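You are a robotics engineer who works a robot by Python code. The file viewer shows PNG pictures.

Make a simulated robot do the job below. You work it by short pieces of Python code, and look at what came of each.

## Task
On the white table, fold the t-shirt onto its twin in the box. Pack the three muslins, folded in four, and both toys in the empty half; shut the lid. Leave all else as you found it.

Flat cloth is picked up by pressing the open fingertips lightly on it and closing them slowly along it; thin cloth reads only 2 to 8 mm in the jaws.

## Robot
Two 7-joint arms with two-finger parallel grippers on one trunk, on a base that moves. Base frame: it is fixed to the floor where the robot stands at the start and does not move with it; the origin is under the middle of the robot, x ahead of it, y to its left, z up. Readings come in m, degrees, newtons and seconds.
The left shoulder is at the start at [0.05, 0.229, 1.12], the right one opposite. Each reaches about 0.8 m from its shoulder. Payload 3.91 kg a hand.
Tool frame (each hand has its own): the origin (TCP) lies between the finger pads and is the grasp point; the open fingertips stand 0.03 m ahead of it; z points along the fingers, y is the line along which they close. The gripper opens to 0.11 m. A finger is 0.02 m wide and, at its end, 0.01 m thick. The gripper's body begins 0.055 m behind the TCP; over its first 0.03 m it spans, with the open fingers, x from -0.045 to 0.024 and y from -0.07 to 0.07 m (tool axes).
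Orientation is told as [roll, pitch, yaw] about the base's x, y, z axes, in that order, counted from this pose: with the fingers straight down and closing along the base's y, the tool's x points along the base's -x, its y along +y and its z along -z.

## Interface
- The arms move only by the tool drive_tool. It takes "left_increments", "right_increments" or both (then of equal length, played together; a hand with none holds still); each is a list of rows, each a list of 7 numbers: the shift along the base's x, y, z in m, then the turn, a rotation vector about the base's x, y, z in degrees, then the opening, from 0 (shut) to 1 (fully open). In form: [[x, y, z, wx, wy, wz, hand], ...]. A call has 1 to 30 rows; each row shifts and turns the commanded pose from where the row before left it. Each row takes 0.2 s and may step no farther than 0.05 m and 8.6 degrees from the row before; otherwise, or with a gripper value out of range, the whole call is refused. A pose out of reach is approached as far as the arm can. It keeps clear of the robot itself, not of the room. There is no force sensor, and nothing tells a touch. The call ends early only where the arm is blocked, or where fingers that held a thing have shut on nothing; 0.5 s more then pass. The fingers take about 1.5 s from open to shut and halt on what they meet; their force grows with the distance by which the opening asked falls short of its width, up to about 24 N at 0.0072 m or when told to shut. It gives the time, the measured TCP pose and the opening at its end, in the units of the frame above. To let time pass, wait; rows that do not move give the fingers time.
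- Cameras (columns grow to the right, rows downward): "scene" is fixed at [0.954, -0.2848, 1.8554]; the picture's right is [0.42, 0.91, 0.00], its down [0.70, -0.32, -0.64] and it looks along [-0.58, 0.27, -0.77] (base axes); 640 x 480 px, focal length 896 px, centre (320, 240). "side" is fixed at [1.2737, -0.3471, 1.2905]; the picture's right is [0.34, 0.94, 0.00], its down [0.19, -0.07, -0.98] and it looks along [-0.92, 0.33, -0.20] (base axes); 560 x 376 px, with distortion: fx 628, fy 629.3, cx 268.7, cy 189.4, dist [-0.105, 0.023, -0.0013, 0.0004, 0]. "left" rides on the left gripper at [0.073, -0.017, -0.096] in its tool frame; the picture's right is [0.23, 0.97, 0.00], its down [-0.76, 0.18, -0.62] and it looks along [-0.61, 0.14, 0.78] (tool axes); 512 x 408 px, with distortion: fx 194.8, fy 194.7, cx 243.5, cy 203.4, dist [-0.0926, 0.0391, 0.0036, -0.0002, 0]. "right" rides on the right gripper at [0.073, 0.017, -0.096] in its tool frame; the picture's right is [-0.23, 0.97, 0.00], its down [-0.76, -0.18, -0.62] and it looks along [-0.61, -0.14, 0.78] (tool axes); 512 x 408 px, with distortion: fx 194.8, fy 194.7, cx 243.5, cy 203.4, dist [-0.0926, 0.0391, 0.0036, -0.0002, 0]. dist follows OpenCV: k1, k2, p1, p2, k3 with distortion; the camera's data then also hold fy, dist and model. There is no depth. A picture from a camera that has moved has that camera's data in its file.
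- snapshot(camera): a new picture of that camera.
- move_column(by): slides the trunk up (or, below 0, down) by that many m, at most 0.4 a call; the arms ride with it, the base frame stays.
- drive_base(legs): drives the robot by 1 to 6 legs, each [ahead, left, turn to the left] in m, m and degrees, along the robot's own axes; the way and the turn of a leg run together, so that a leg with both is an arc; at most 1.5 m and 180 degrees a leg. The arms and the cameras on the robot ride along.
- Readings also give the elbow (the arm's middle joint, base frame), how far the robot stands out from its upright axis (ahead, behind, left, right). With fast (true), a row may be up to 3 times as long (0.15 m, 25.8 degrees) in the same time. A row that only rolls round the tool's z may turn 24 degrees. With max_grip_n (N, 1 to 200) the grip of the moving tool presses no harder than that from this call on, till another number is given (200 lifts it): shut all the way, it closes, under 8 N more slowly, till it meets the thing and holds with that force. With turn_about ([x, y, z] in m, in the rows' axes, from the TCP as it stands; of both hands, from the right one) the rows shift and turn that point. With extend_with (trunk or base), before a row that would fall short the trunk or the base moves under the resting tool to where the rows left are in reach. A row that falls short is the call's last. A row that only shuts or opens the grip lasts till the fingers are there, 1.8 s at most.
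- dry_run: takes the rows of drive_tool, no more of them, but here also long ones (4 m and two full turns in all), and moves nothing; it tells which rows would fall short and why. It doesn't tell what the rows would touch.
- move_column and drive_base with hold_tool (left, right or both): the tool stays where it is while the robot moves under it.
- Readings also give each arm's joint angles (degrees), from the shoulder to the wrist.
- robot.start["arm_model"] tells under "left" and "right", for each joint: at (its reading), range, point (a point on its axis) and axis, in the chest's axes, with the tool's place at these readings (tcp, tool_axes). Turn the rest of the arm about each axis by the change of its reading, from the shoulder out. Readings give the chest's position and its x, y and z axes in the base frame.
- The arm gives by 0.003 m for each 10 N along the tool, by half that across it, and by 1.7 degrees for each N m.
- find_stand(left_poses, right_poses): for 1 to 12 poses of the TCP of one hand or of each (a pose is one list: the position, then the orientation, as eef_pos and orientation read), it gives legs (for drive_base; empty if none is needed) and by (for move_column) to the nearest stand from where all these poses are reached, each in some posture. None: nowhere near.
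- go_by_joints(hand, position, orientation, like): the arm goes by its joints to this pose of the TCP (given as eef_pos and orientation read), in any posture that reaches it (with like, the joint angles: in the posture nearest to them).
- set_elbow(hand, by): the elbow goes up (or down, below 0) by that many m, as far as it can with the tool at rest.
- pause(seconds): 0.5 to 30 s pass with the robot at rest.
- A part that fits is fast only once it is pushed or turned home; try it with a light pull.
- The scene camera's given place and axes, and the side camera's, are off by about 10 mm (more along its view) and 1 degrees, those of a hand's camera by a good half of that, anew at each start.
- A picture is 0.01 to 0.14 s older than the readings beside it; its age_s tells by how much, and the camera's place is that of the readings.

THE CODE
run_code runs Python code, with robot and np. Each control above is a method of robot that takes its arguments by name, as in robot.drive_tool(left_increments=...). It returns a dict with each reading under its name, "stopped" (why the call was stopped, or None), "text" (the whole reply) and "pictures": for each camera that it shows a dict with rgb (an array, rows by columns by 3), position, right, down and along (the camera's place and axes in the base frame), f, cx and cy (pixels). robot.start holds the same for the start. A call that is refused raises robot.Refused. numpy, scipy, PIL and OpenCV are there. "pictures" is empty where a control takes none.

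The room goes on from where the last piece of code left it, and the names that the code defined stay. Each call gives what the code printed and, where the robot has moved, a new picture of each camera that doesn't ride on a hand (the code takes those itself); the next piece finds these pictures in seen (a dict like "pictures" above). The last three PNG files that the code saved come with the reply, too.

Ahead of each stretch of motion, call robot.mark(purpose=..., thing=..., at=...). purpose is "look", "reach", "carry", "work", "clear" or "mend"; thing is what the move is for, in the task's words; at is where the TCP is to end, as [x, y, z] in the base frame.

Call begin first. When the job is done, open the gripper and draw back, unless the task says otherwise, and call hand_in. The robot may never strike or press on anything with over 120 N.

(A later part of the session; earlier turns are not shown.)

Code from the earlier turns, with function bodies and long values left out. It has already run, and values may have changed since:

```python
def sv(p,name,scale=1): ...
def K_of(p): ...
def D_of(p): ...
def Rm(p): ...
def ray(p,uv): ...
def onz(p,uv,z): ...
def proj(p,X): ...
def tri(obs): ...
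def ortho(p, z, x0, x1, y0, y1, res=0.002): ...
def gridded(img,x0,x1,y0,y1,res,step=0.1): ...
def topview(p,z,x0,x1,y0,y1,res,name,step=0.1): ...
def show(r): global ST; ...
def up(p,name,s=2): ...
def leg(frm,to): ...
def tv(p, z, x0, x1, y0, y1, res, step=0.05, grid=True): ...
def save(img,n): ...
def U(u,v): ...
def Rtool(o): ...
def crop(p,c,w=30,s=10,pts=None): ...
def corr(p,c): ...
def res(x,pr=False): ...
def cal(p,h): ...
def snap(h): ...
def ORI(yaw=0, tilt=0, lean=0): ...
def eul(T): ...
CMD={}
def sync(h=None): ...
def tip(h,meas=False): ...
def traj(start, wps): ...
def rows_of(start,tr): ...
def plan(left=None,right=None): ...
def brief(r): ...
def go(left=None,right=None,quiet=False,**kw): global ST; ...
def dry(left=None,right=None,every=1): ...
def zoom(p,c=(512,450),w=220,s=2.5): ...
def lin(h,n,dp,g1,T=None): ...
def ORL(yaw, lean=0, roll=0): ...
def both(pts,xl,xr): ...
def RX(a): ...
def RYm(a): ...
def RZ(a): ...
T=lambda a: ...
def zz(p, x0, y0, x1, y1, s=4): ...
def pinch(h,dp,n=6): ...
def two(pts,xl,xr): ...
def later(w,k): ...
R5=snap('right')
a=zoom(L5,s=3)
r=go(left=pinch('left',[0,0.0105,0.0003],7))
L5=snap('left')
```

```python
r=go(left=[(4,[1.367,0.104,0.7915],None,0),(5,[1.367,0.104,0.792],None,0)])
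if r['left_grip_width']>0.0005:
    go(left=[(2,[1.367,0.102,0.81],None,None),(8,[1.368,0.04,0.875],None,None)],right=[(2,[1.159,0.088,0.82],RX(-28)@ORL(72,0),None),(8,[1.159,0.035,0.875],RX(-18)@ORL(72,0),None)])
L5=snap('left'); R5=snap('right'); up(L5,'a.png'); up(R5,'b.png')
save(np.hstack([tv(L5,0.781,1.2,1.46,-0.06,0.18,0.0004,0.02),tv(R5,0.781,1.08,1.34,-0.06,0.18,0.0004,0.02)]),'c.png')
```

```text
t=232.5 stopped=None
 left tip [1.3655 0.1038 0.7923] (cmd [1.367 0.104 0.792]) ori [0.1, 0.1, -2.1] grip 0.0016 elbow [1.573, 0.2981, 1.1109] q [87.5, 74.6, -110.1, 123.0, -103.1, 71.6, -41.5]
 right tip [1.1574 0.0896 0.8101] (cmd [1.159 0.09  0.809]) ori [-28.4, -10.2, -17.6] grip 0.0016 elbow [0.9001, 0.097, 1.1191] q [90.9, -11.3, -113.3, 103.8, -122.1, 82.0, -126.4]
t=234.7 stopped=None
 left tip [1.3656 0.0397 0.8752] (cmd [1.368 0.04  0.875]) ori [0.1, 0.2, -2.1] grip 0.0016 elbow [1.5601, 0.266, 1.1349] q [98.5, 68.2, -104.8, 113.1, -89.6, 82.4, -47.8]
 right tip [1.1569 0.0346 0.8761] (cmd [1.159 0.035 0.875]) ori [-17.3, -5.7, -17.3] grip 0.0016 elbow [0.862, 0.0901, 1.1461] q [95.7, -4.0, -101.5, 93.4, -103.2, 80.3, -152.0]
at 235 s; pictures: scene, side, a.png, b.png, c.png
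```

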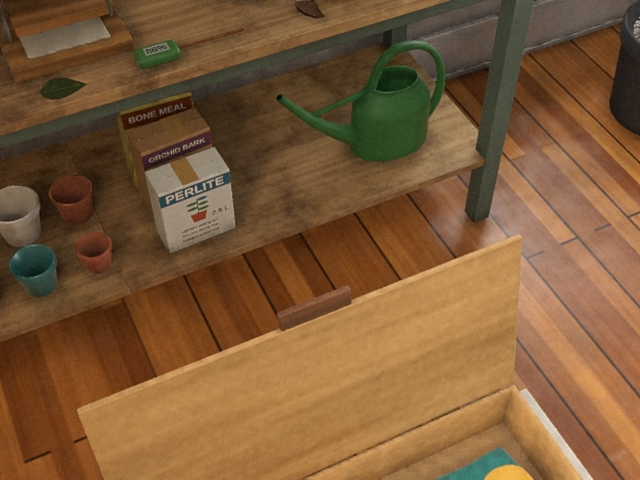

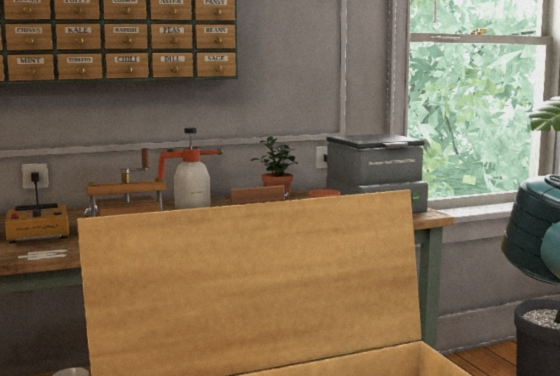

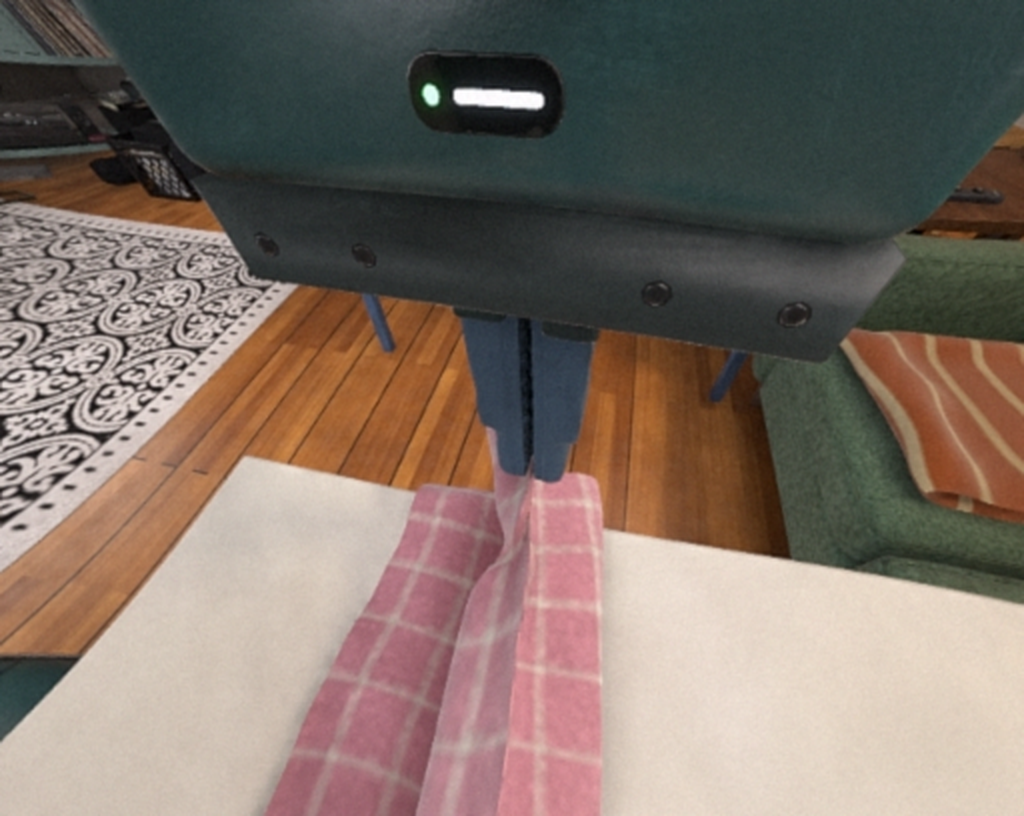

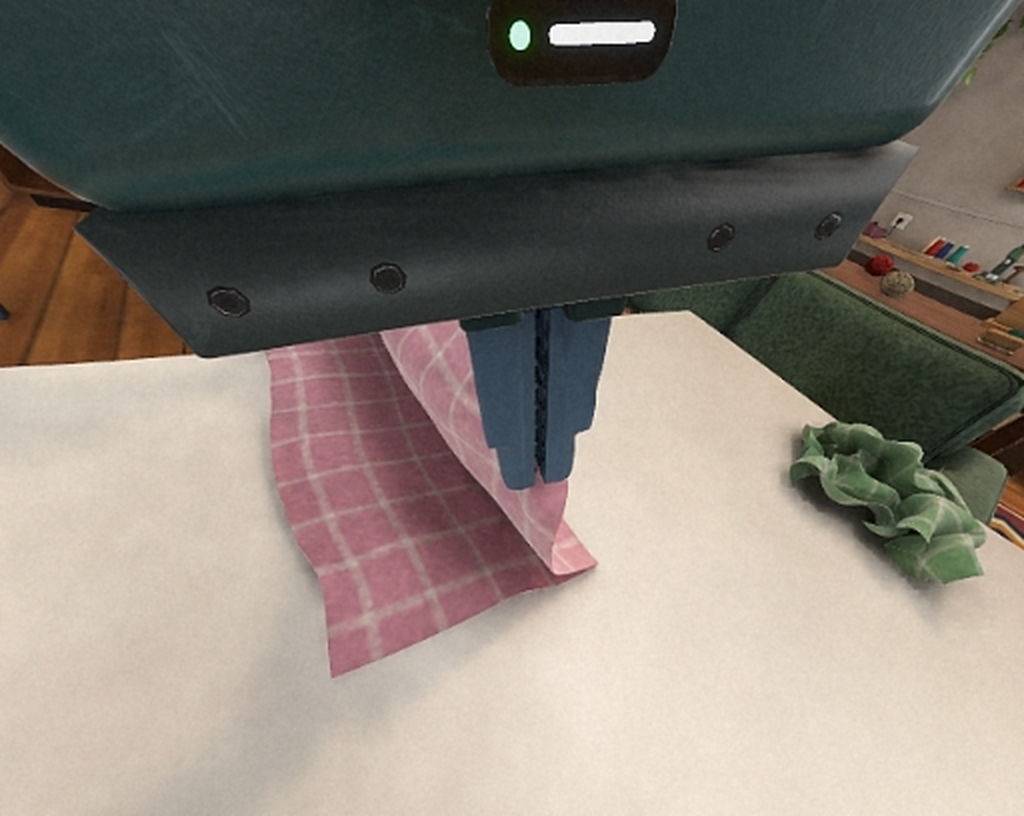

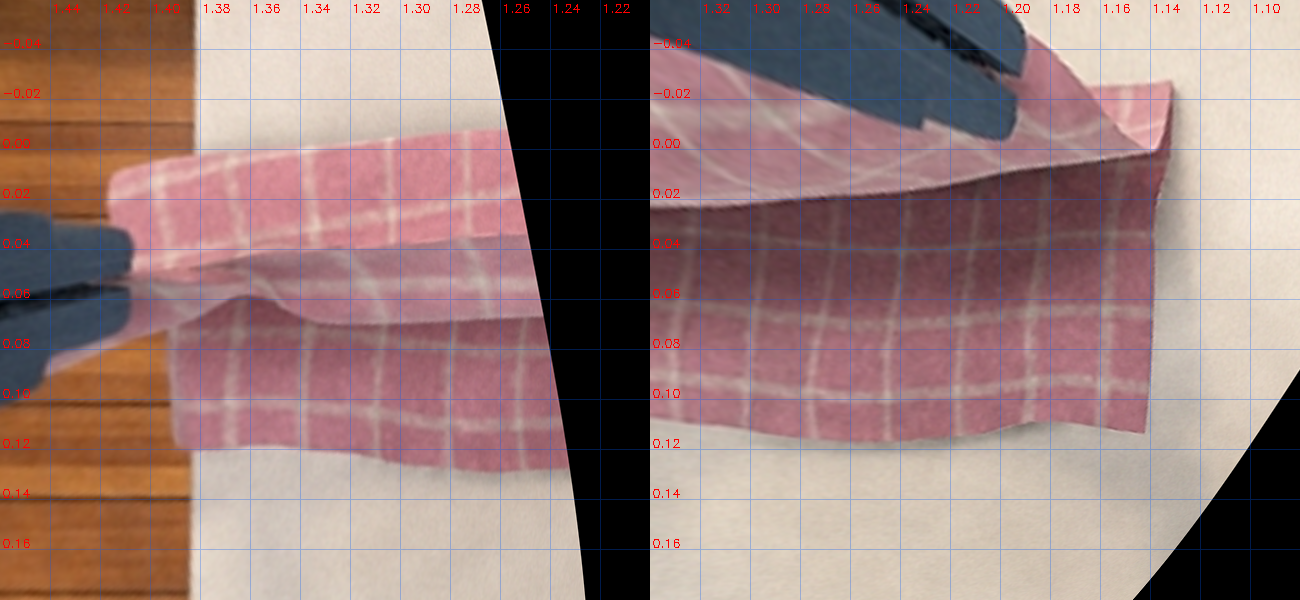

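```python
robot.mark(purpose='work',thing='fold the pink muslin in half',at=[1.159,0.092,0.825])
wl=[(6,[1.368,-0.055,0.89],ORL(88,0),None),(10,[1.368,-0.01,0.905],RX(-8)@ORL(88,0),None),(15,[1.368,0.07,0.86],RX(-25)@ORL(88,0),None),(20,[1.368,0.106,0.792],RX(-38)@ORL(88,0),None)]
wr=[(6,[1.159,-0.055,0.875],RX(-18)@ORL(58,0),None),(10,[1.159,-0.015,0.89],RX(-20)@ORL(65,0),None),(15,[1.159,0.058,0.855],RX(-28)@ORL(85,0),None),(20,[1.159,0.092,0.798],RX(-38)@ORL(105,0),None)]
d=dry(left=wl,right=wr)
if 'every row' in d['text']:
    go(left=wl,right=wr)
    L5=snap('left'); R5=snap('right'); up(L5,'a.png'); up(R5,'b.png')
    save(np.hstack([tv(L5,0.783,1.2,1.46,-0.06,0.18,0.0004,0.02),tv(R5,0.783,1.08,1.34,-0.06,0.18,0.0004,0.02)]),'c.png')
```

```text
rows 20 every 1 left hand would fall short: row 20 (row 20: joint 4, 5 at its end (1 is at the shoulder); short by 0.008 m and 2.0 degrees; another posture of the arm reaches the last pose; with extend_with the robot looks for a place from which the rows are in reach)
at 235 s; pictures: scene, side
```

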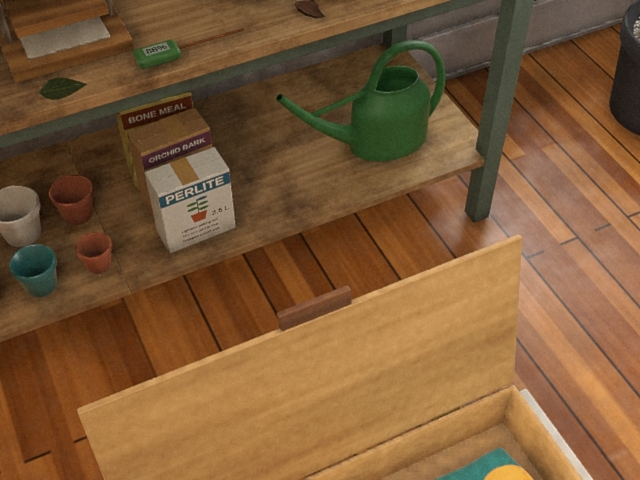

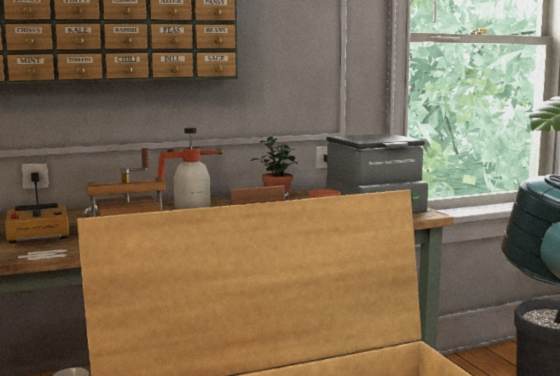

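```python
wl=[(6,[1.368,-0.055,0.89],ORL(88,0),None),(10,[1.368,-0.01,0.905],RX(-8)@ORL(88,0),None),(15,[1.368,0.07,0.86],RX(-20)@ORL(88,0),None),(20,[1.368,0.106,0.792],RX(-27)@ORL(88,0),None)]
d=dry(left=wl,right=wr)
if 'every row' in d['text']:
    go(left=wl,right=wr)
    L5=snap('left'); R5=snap('right'); up(L5,'a.png'); up(R5,'b.png')
    save(np.hstack([tv(L5,0.783,1.2,1.46,-0.06,0.18,0.0004,0.02),tv(R5,0.783,1.08,1.34,-0.06,0.18,0.0004,0.02)]),'c.png')
```

```text
rows 20 every 1 every row is in reach
t=239.4 stopped=None
 left tip [1.3661 0.1056 0.792 ] (cmd [1.368 0.106 0.792]) ori [-26.7, -1.0, -1.8] grip 0.0016 elbow [1.5881, 0.367, 1.11] q [80.0, 87.2, -115.4, 139.0, -145.7, 56.2, -21.6]
 right tip [1.1572 0.0921 0.7987] (cmd [1.159 0.092 0.798]) ori [-37.0, 9.1, 12.1] grip 0.0016 elbow [0.934, 0.1081, 1.1351] q [94.3, -18.1, -121.3, 104.4, -126.1, 81.5, -150.8]
at 239 s; pictures: scene, side, a.png, b.png, c.png
```

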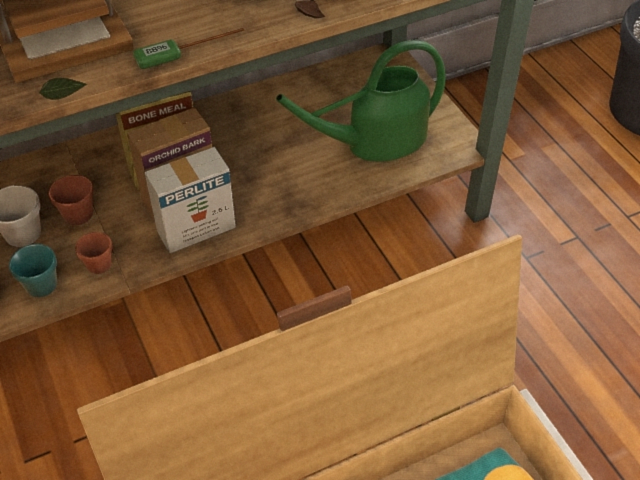

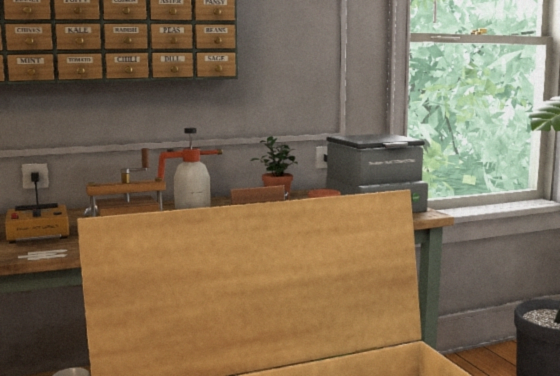

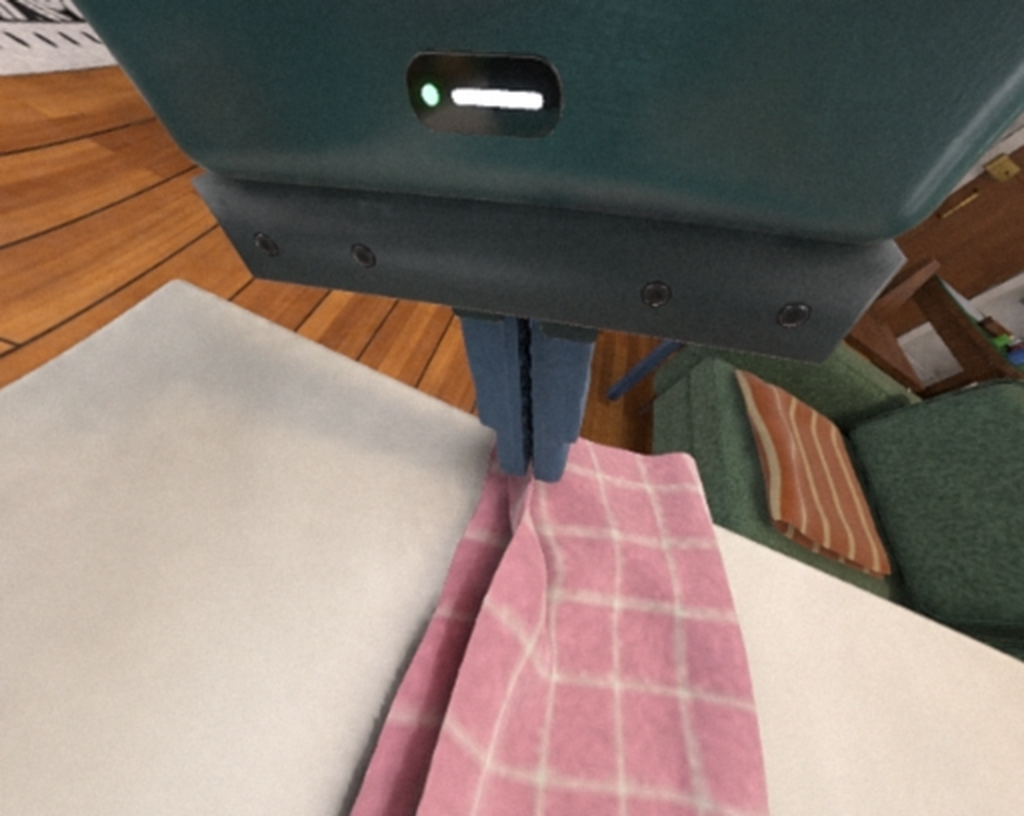

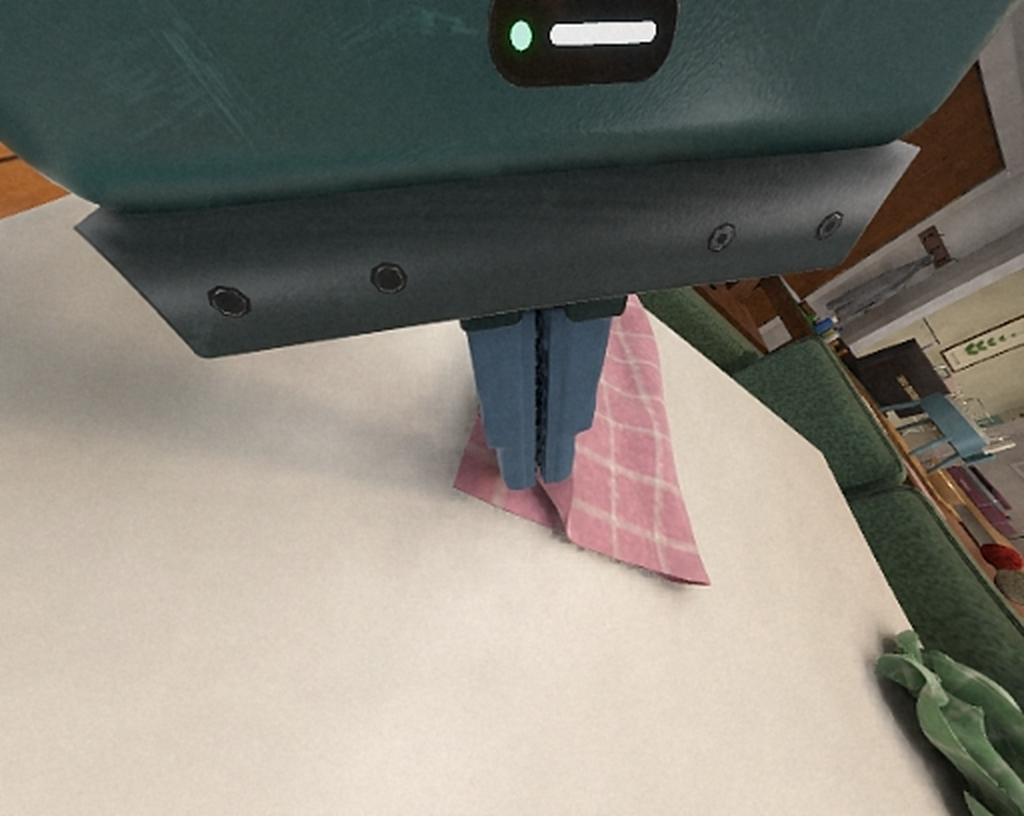

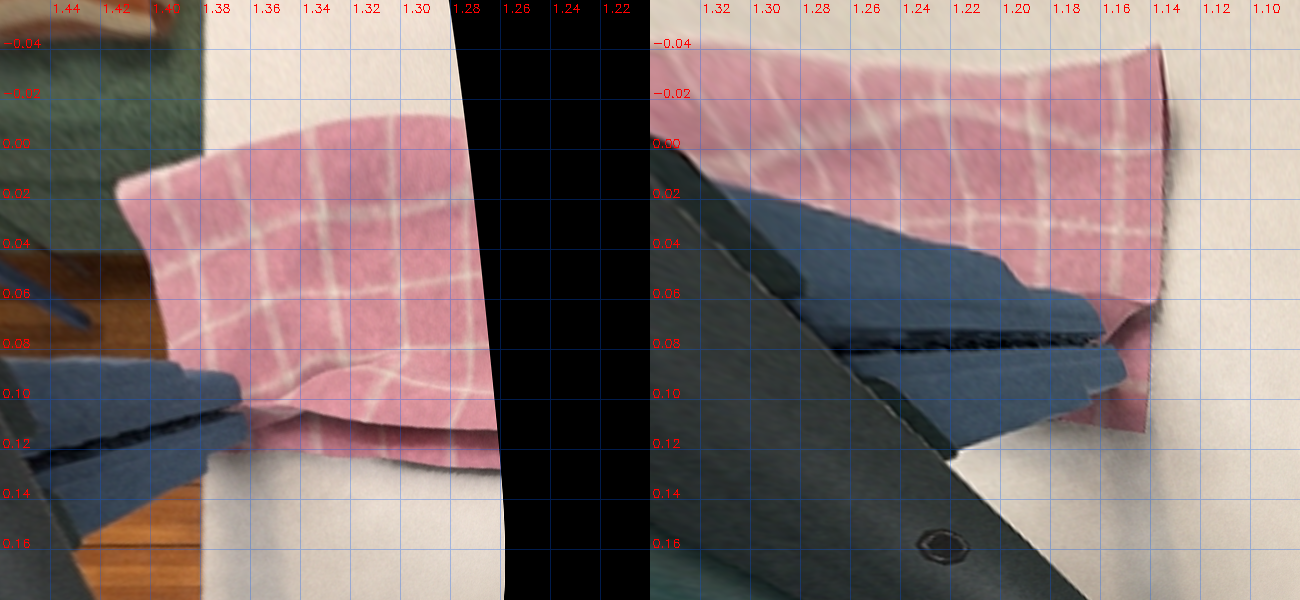

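```python
import inspect
print(tip('left'),tip('right'))
print(CMD)
pl=snap('left'); pr=snap('right')
up(pl,'l.png'); up(pr,'r.png')
```

```text
[1.368 0.106 0.792] [1.159 0.092 0.798]
{'left': (array([1.368     , 0.11961971, 0.8187302 ]), array([[-9.99390827e-01,  3.48994967e-02,  1.73472348e-18],
       [ 3.10956793e-02,  8.90463747e-01, -4.53990500e-01],
       [-1.58440399e-02, -4.53713941e-01, -8.91006524e-01]]), np.float64(0.0)), 'right': (array([1.159     , 0.11046984, 0.82164032]), array([[-0.96592583, -0.25881905,  0.        ],
       [-0.20395219,  0.76115994, -0.61566148],
       [ 0.15934492, -0.59468332, -0.78801075]]), np.float64(0.0))}
at 239 s; pictures: l.png, r.png
```

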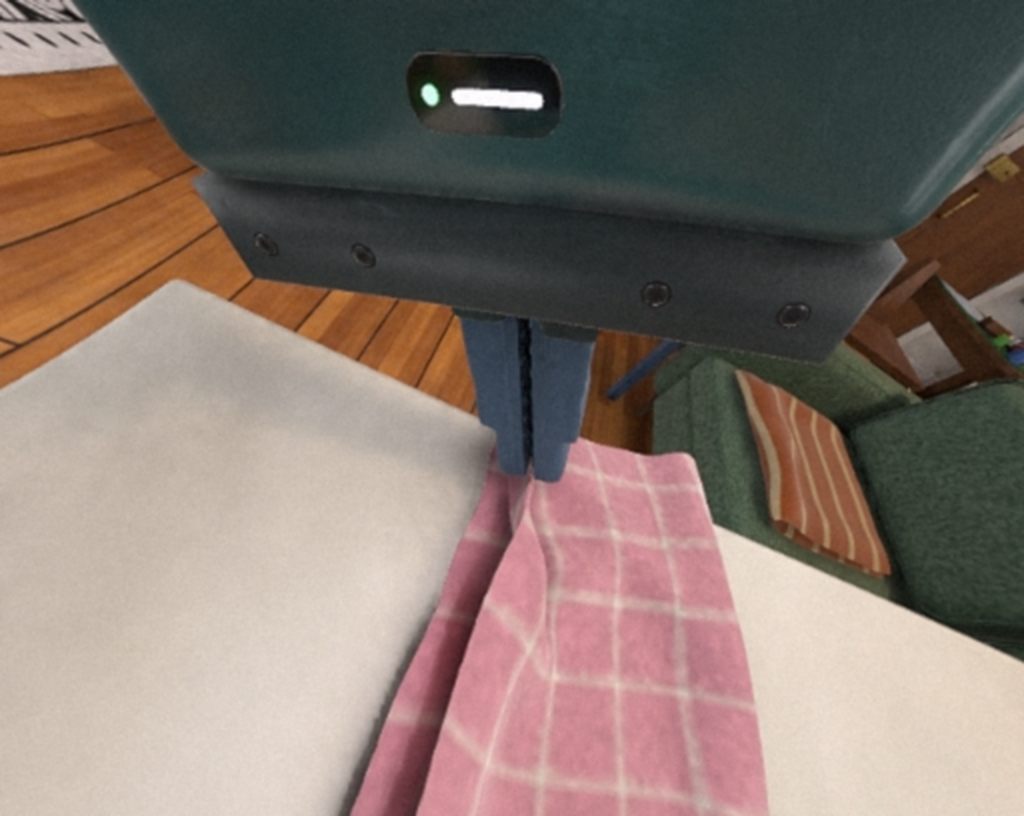

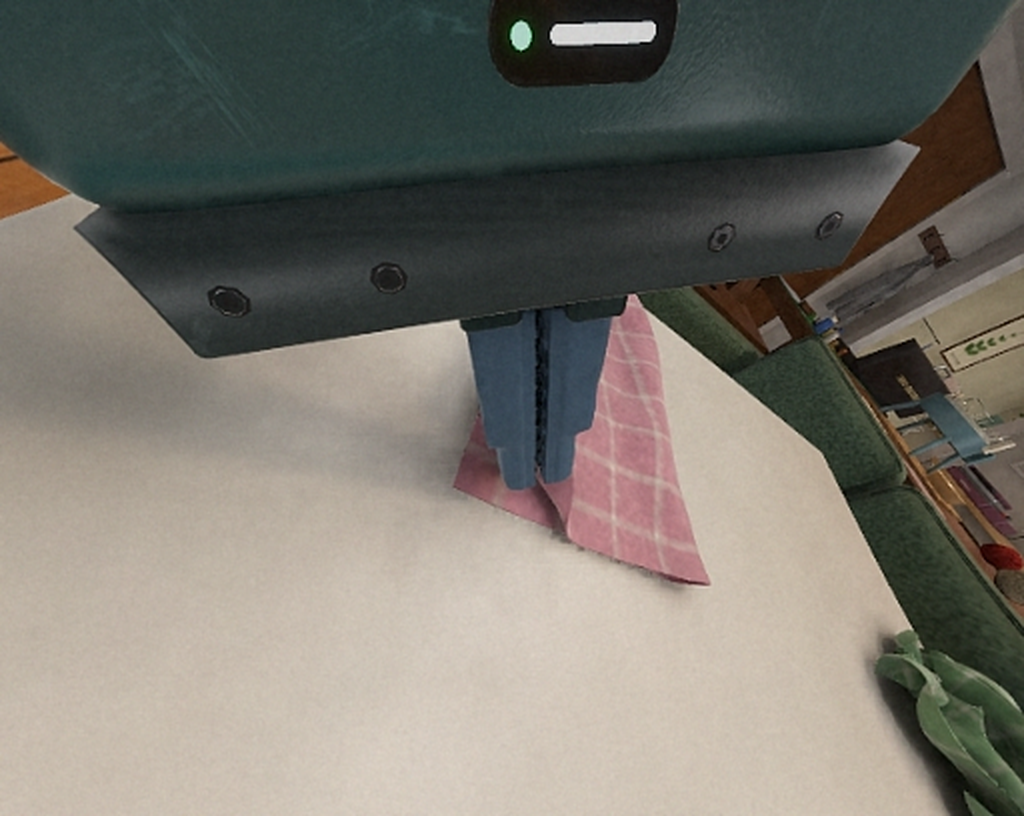

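```python
robot.mark(purpose='clear',thing='pink muslin',at=[1.368,0.15,0.90])
L=[(2,[1.368,0.108,0.7925],None,0.014),(4,[1.368,0.116,0.800],None,0.026),(6,[1.368,0.135,0.83],None,0.03),(10,[1.36,0.13,0.90],ORL(88,0),0.04)]
R=[(2,[1.159,0.094,0.7985],None,0.014),(4,[1.159,0.104,0.806],None,0.026),(6,[1.159,0.125,0.835],None,0.03),(10,[1.14,0.12,0.92],RX(-10)@ORL(100,0),0.04)]
d=dry(left=L,right=R)
if 'every row' in d['text']:
    go(left=L,right=R)
    pl=snap('left'); pr=snap('right')
    up(pl,'l.png'); up(pr,'r.png')
    save(tv(pl,0.781,1.08,1.46,-0.12,0.2,0.0005),'t.png')
```

```text
rows 10 every 1 left hand would fall short: row 5, 6 (row 5: joint 4 at its end (1 is at the shoulder); short by 0.005 m and 0.0 degrees; another posture of the arm reaches the last pose; with extend_with the robot looks for a place from which the rows are in reach)
at 239 s; pictures: scene, side
```

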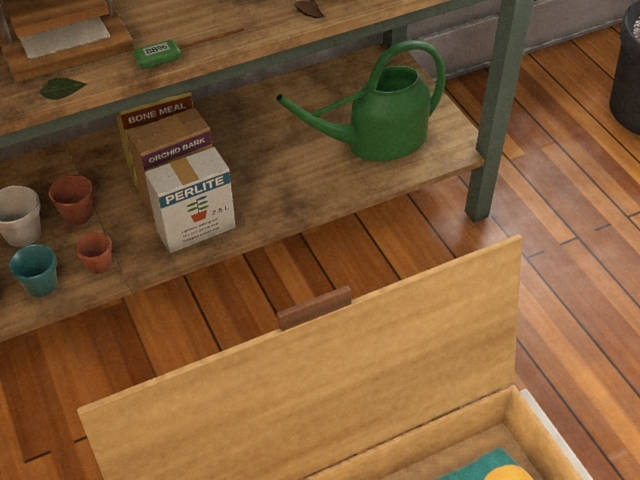

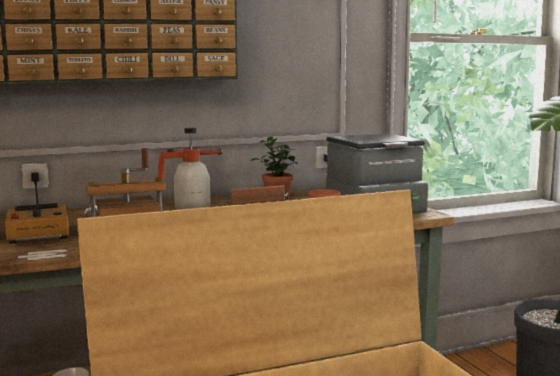

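```python
L=[(2,[1.368,0.108,0.7925],None,0.014),(4,[1.368,0.116,0.800],RX(-20)@ORL(88,0),0.026),(6,[1.368,0.130,0.825],RX(-8)@ORL(88,0),0.03),(10,[1.36,0.09,0.90],RX(5)@ORL(88,0),0.04)]
R=[(2,[1.159,0.094,0.7985],None,0.014),(4,[1.159,0.104,0.806],None,0.026),(6,[1.159,0.125,0.835],RX(-28)@ORL(105,0),0.03),(10,[1.14,0.10,0.92],RX(-5)@ORL(100,0),0.04)]
d=dry(left=L,right=R)
if 'every row' in d['text']:
    go(left=L,right=R)
    pl=snap('left'); pr=snap('right')
    up(pl,'l.png'); up(pr,'r.png')
    save(tv(pl,0.781,1.08,1.46,-0.12,0.2,0.0005),'t.png')
```

```text
rows 10 every 1 right hand would fall short: row 9, 10 (row 9: joint 7 at its end (1 is at the shoulder); short by 0.013 m and 3.0 degrees; another posture of the arm reaches the last pose; with extend_with the robot looks for a place from which the rows are in reach)
at 239 s; pictures: scene, side
```

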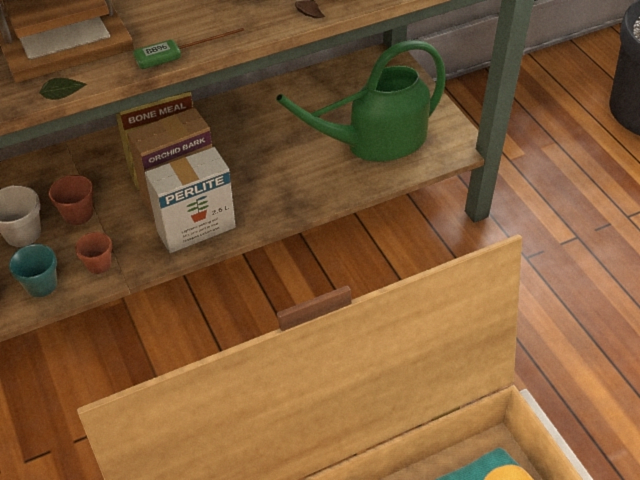

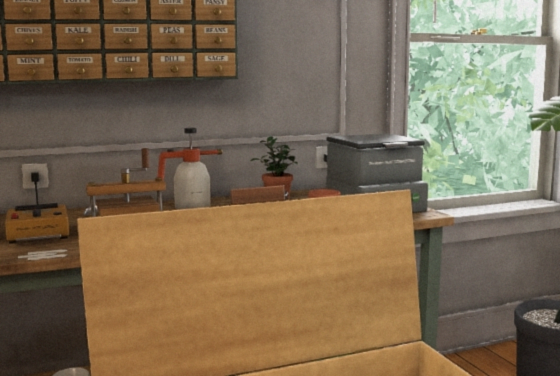

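```python
R=[(2,[1.159,0.094,0.7985],None,0.014),(4,[1.159,0.104,0.806],None,0.026),(6,[1.159,0.125,0.835],RX(-30)@ORL(102,0),0.03),(10,[1.12,0.10,0.92],RX(-12)@ORL(78,0),0.04)]
d=dry(left=L,right=R)
if 'every row' in d['text']:
    go(left=L,right=R)
    pl=snap('left'); pr=snap('right')
    up(pl,'l.png'); up(pr,'r.png')
    save(tv(pl,0.781,1.08,1.46,-0.12,0.2,0.0005),'t.png')
```

```text
rows 10 every 1 every row is in reach
t=242.2 stopped=None
 left tip [1.3581 0.0899 0.9006] (cmd [1.36 0.09 0.9 ]) ori [5.2, 0.3, -2.2] grip 0.0408 elbow [1.5669, 0.2851, 1.1421] q [103.0, 71.8, -105.0, 120.5, -83.9, 89.2, -44.4]
 right tip [1.1182 0.0999 0.9213] (cmd [1.12 0.1  0.92]) ori [-11.7, -2.5, -11.5] grip 0.0404 elbow [0.8239, 0.089, 1.1631] q [98.0, 3.3, -93.6, 108.4, -95.0, 87.5, -152.8]
at 242 s; pictures: scene, side, l.png, r.png, t.png
```

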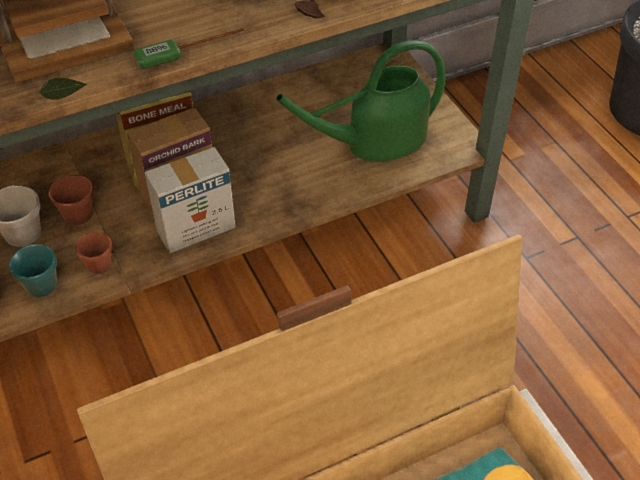

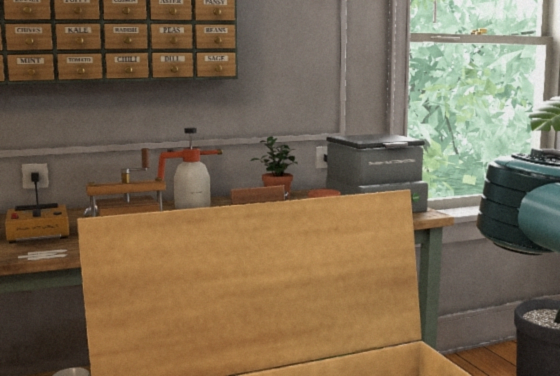

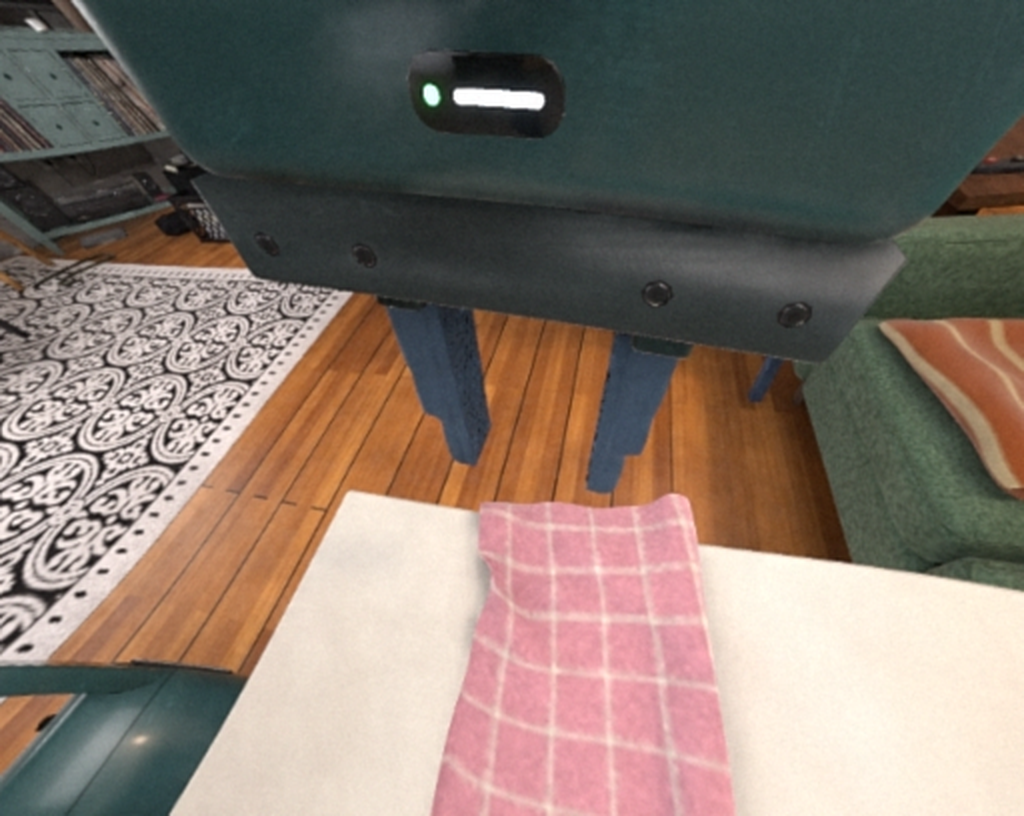

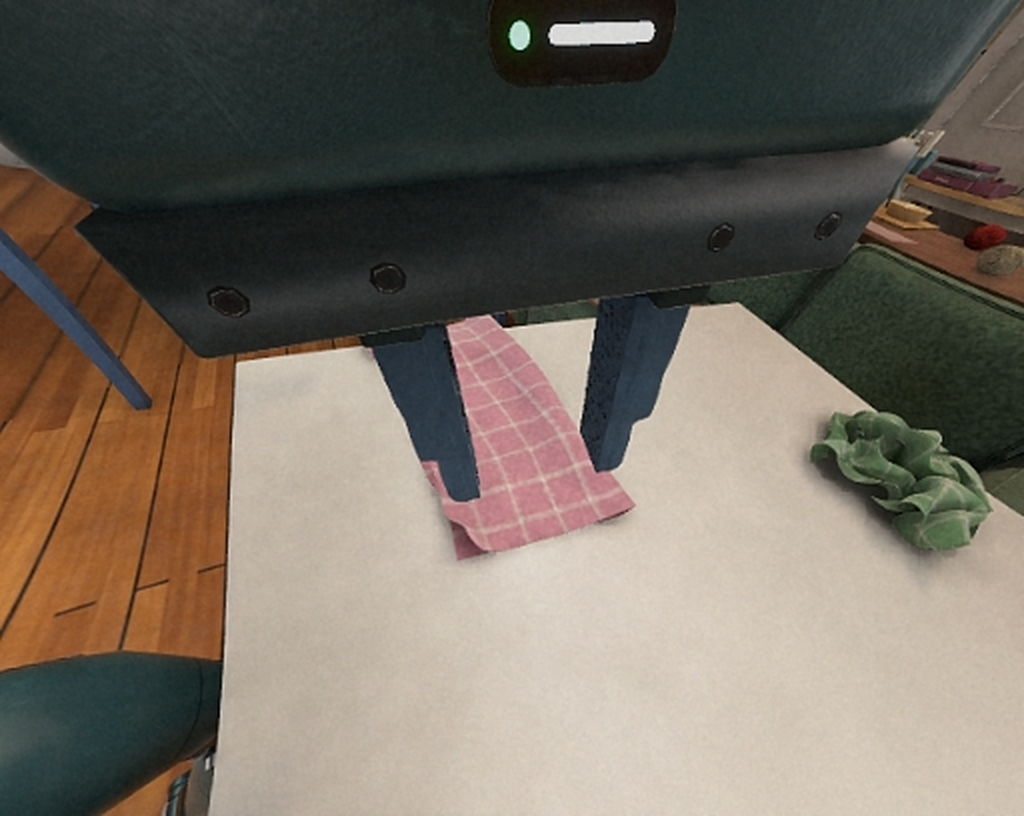

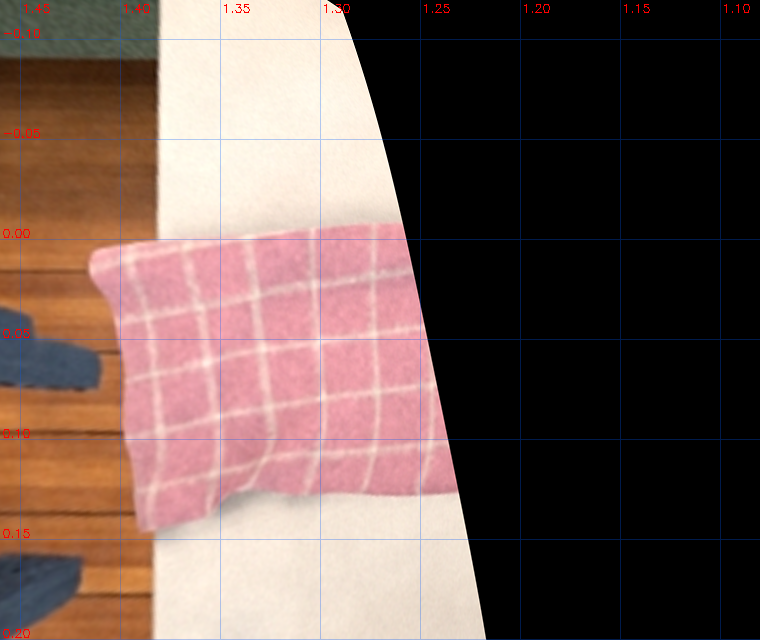

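```python
save(tv(pr,0.781,1.08,1.46,-0.12,0.2,0.0005),'t.png')
save(zz(pr,380,290,680,590,3),'a.png')
save(zz(pl,420,440,760,816,2.5),'b.png')
```

```text
at 242 s; pictures: t.png, a.png, b.png
```

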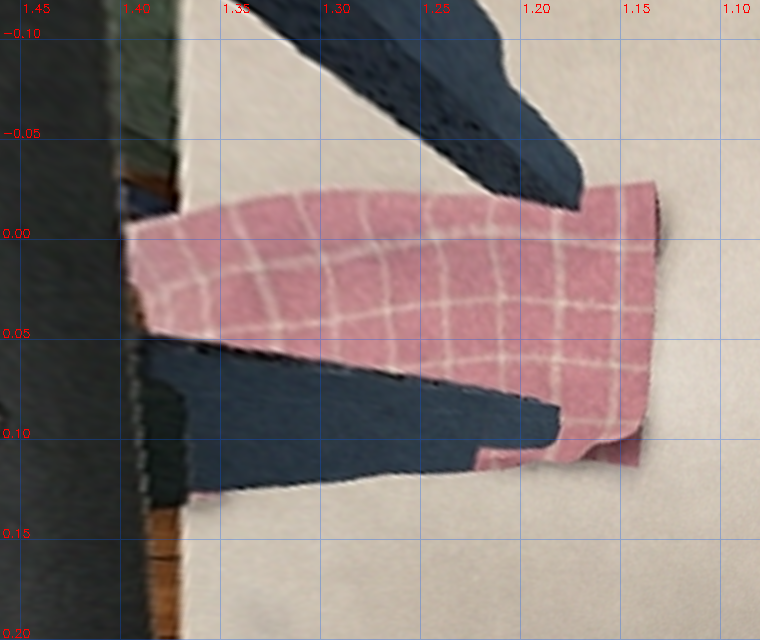

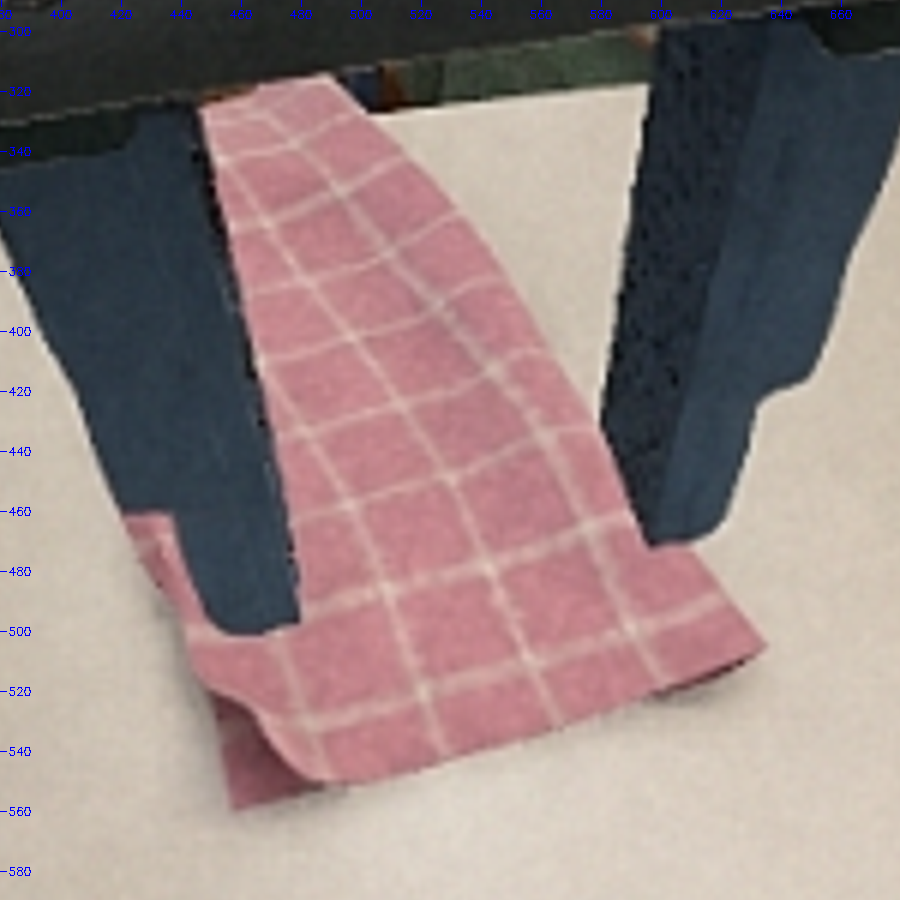

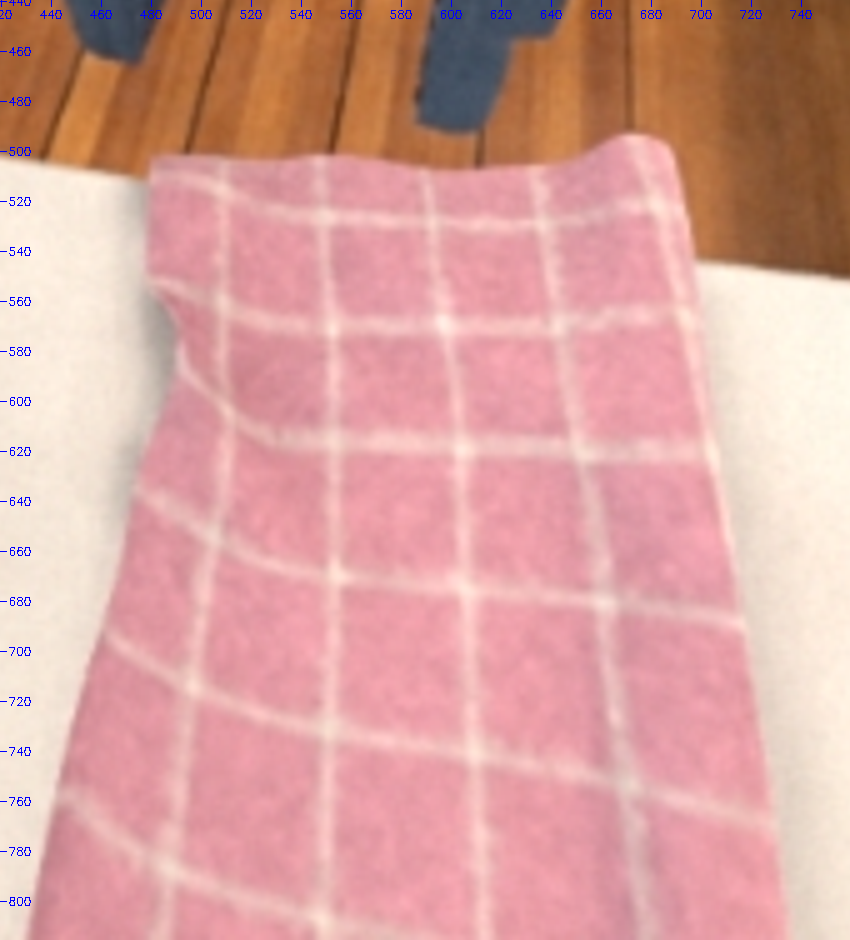

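```python
for uv in [(480,502),(548,502),(590,506),(635,505),(688,500)]:
    print(uv,onz(pl,U(*uv),0.779).round(4))
for uv in [(457,559),(500,549),(565,529),(634,505)]:
    print(uv,onz(pr,U(*uv),0.781).round(4))
Rw=[(12,[0.90,0.03,0.97],ORL(50,25),0.04)]
for yw,tl,ln in [(180,70,0),(180,60,0),(180,70,15),(0,60,0)]:
    L=[(9,[1.42,0.07,0.87],ORI(130 if yw==180 else 40,tl/2,ln/2),0.05),(19,[1.425,0.07,0.79],ORI(yw,tl,ln),0.05),(21,[1.386,0.07,0.78],None,0.05),
       (28,[1.33,0.06,0.85],ORI(yw,30,ln),0),(33,[1.26,0.055,0.89],ORI(yw,0,ln),0),(40,[1.147,0.045,0.80],ORI(yw,-45,ln),0)]
    print(yw,tl,ln); d=dry(left=L,right=Rw)
```

```text
(480, 502) [1.3913 0.1475 0.779 ]
(548, 502) [1.3985 0.0997 0.779 ]
(590, 506) [1.3995 0.0705 0.779 ]
(635, 505) [1.4044 0.0403 0.779 ]
(688, 500) [1.4127 0.0048 0.779 ]
(457, 559) [1.1418 0.1137 0.781 ]
(500, 549) [1.1383 0.0848 0.781 ]
(565, 529) [1.1355 0.0351 0.781 ]
(634, 505) [ 1.1334 -0.0277  0.781 ]
180 70 0
rows 40 every 2 every row is in reach
180 60 0
rows 40 every 2 every row is in reach
180 70 15
rows 40 every 2 every row is in reach
0 60 0
rows 40 every 2 left hand would fall short: row 9, 10, 11, 12 (row 9: joint 7 at its end (1 is at the shoulder); short by 0.018 m and 8.0 degrees; the last pose is in reach with the trunk moved by -0.1 m; with extend_with the robot looks for a place from which the rows are in reach)
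at 242 s; pictures: scene, side
```

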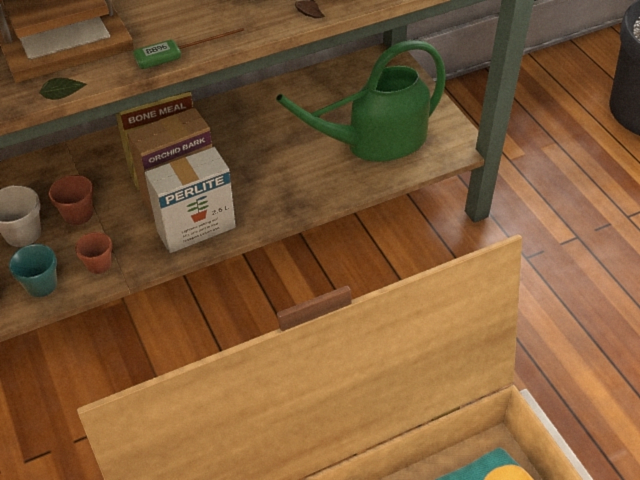

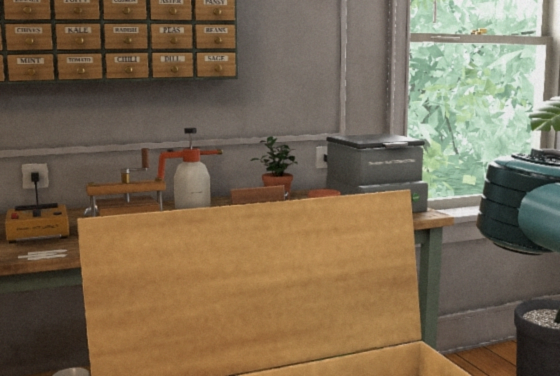

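```python
robot.mark(purpose='reach',thing='pink muslin',at=[1.44,0.073,0.79])
L=[(8,[1.42,0.078,0.87],ORI(130,32,0),0.05),(14,[1.43,0.074,0.81],ORI(166,58,0),0.05),(18,[1.415,0.073,0.783],ORI(180,70,0),0.05)]
Rw=[(14,[0.93,0.02,0.95],ORL(55,20),0.04)]
d=dry(left=L,right=Rw)
if 'every row' in d['text']:
    go(left=L,right=Rw)
    pl2=snap('left'); pr2=snap('right')
    up(pl2,'l.png'); up(pr2,'r.png')
```

```text
rows 18 every 1 every row is in reach
t=246.2 stopped=None
 left tip [1.4136 0.0719 0.7839] (cmd [1.415 0.073 0.783]) ori [69.9, 0.2, 90.0] grip 0.0492 elbow [1.5618, 0.2829, 1.0658] q [69.1, 69.2, -116.9, 63.9, -4.9, 83.0, -45.3]
 right tip [0.9283 0.0203 0.9512] (cmd [0.93 0.02 0.95]) ori [-0.3, -20.1, -34.9] grip 0.0404 elbow [0.593, 0.186, 1.131] q [92.8, 50.9, -85.6, 120.4, -90.7, 75.4, -164.7]
at 246 s; pictures: scene, side, l.png, r.png
```

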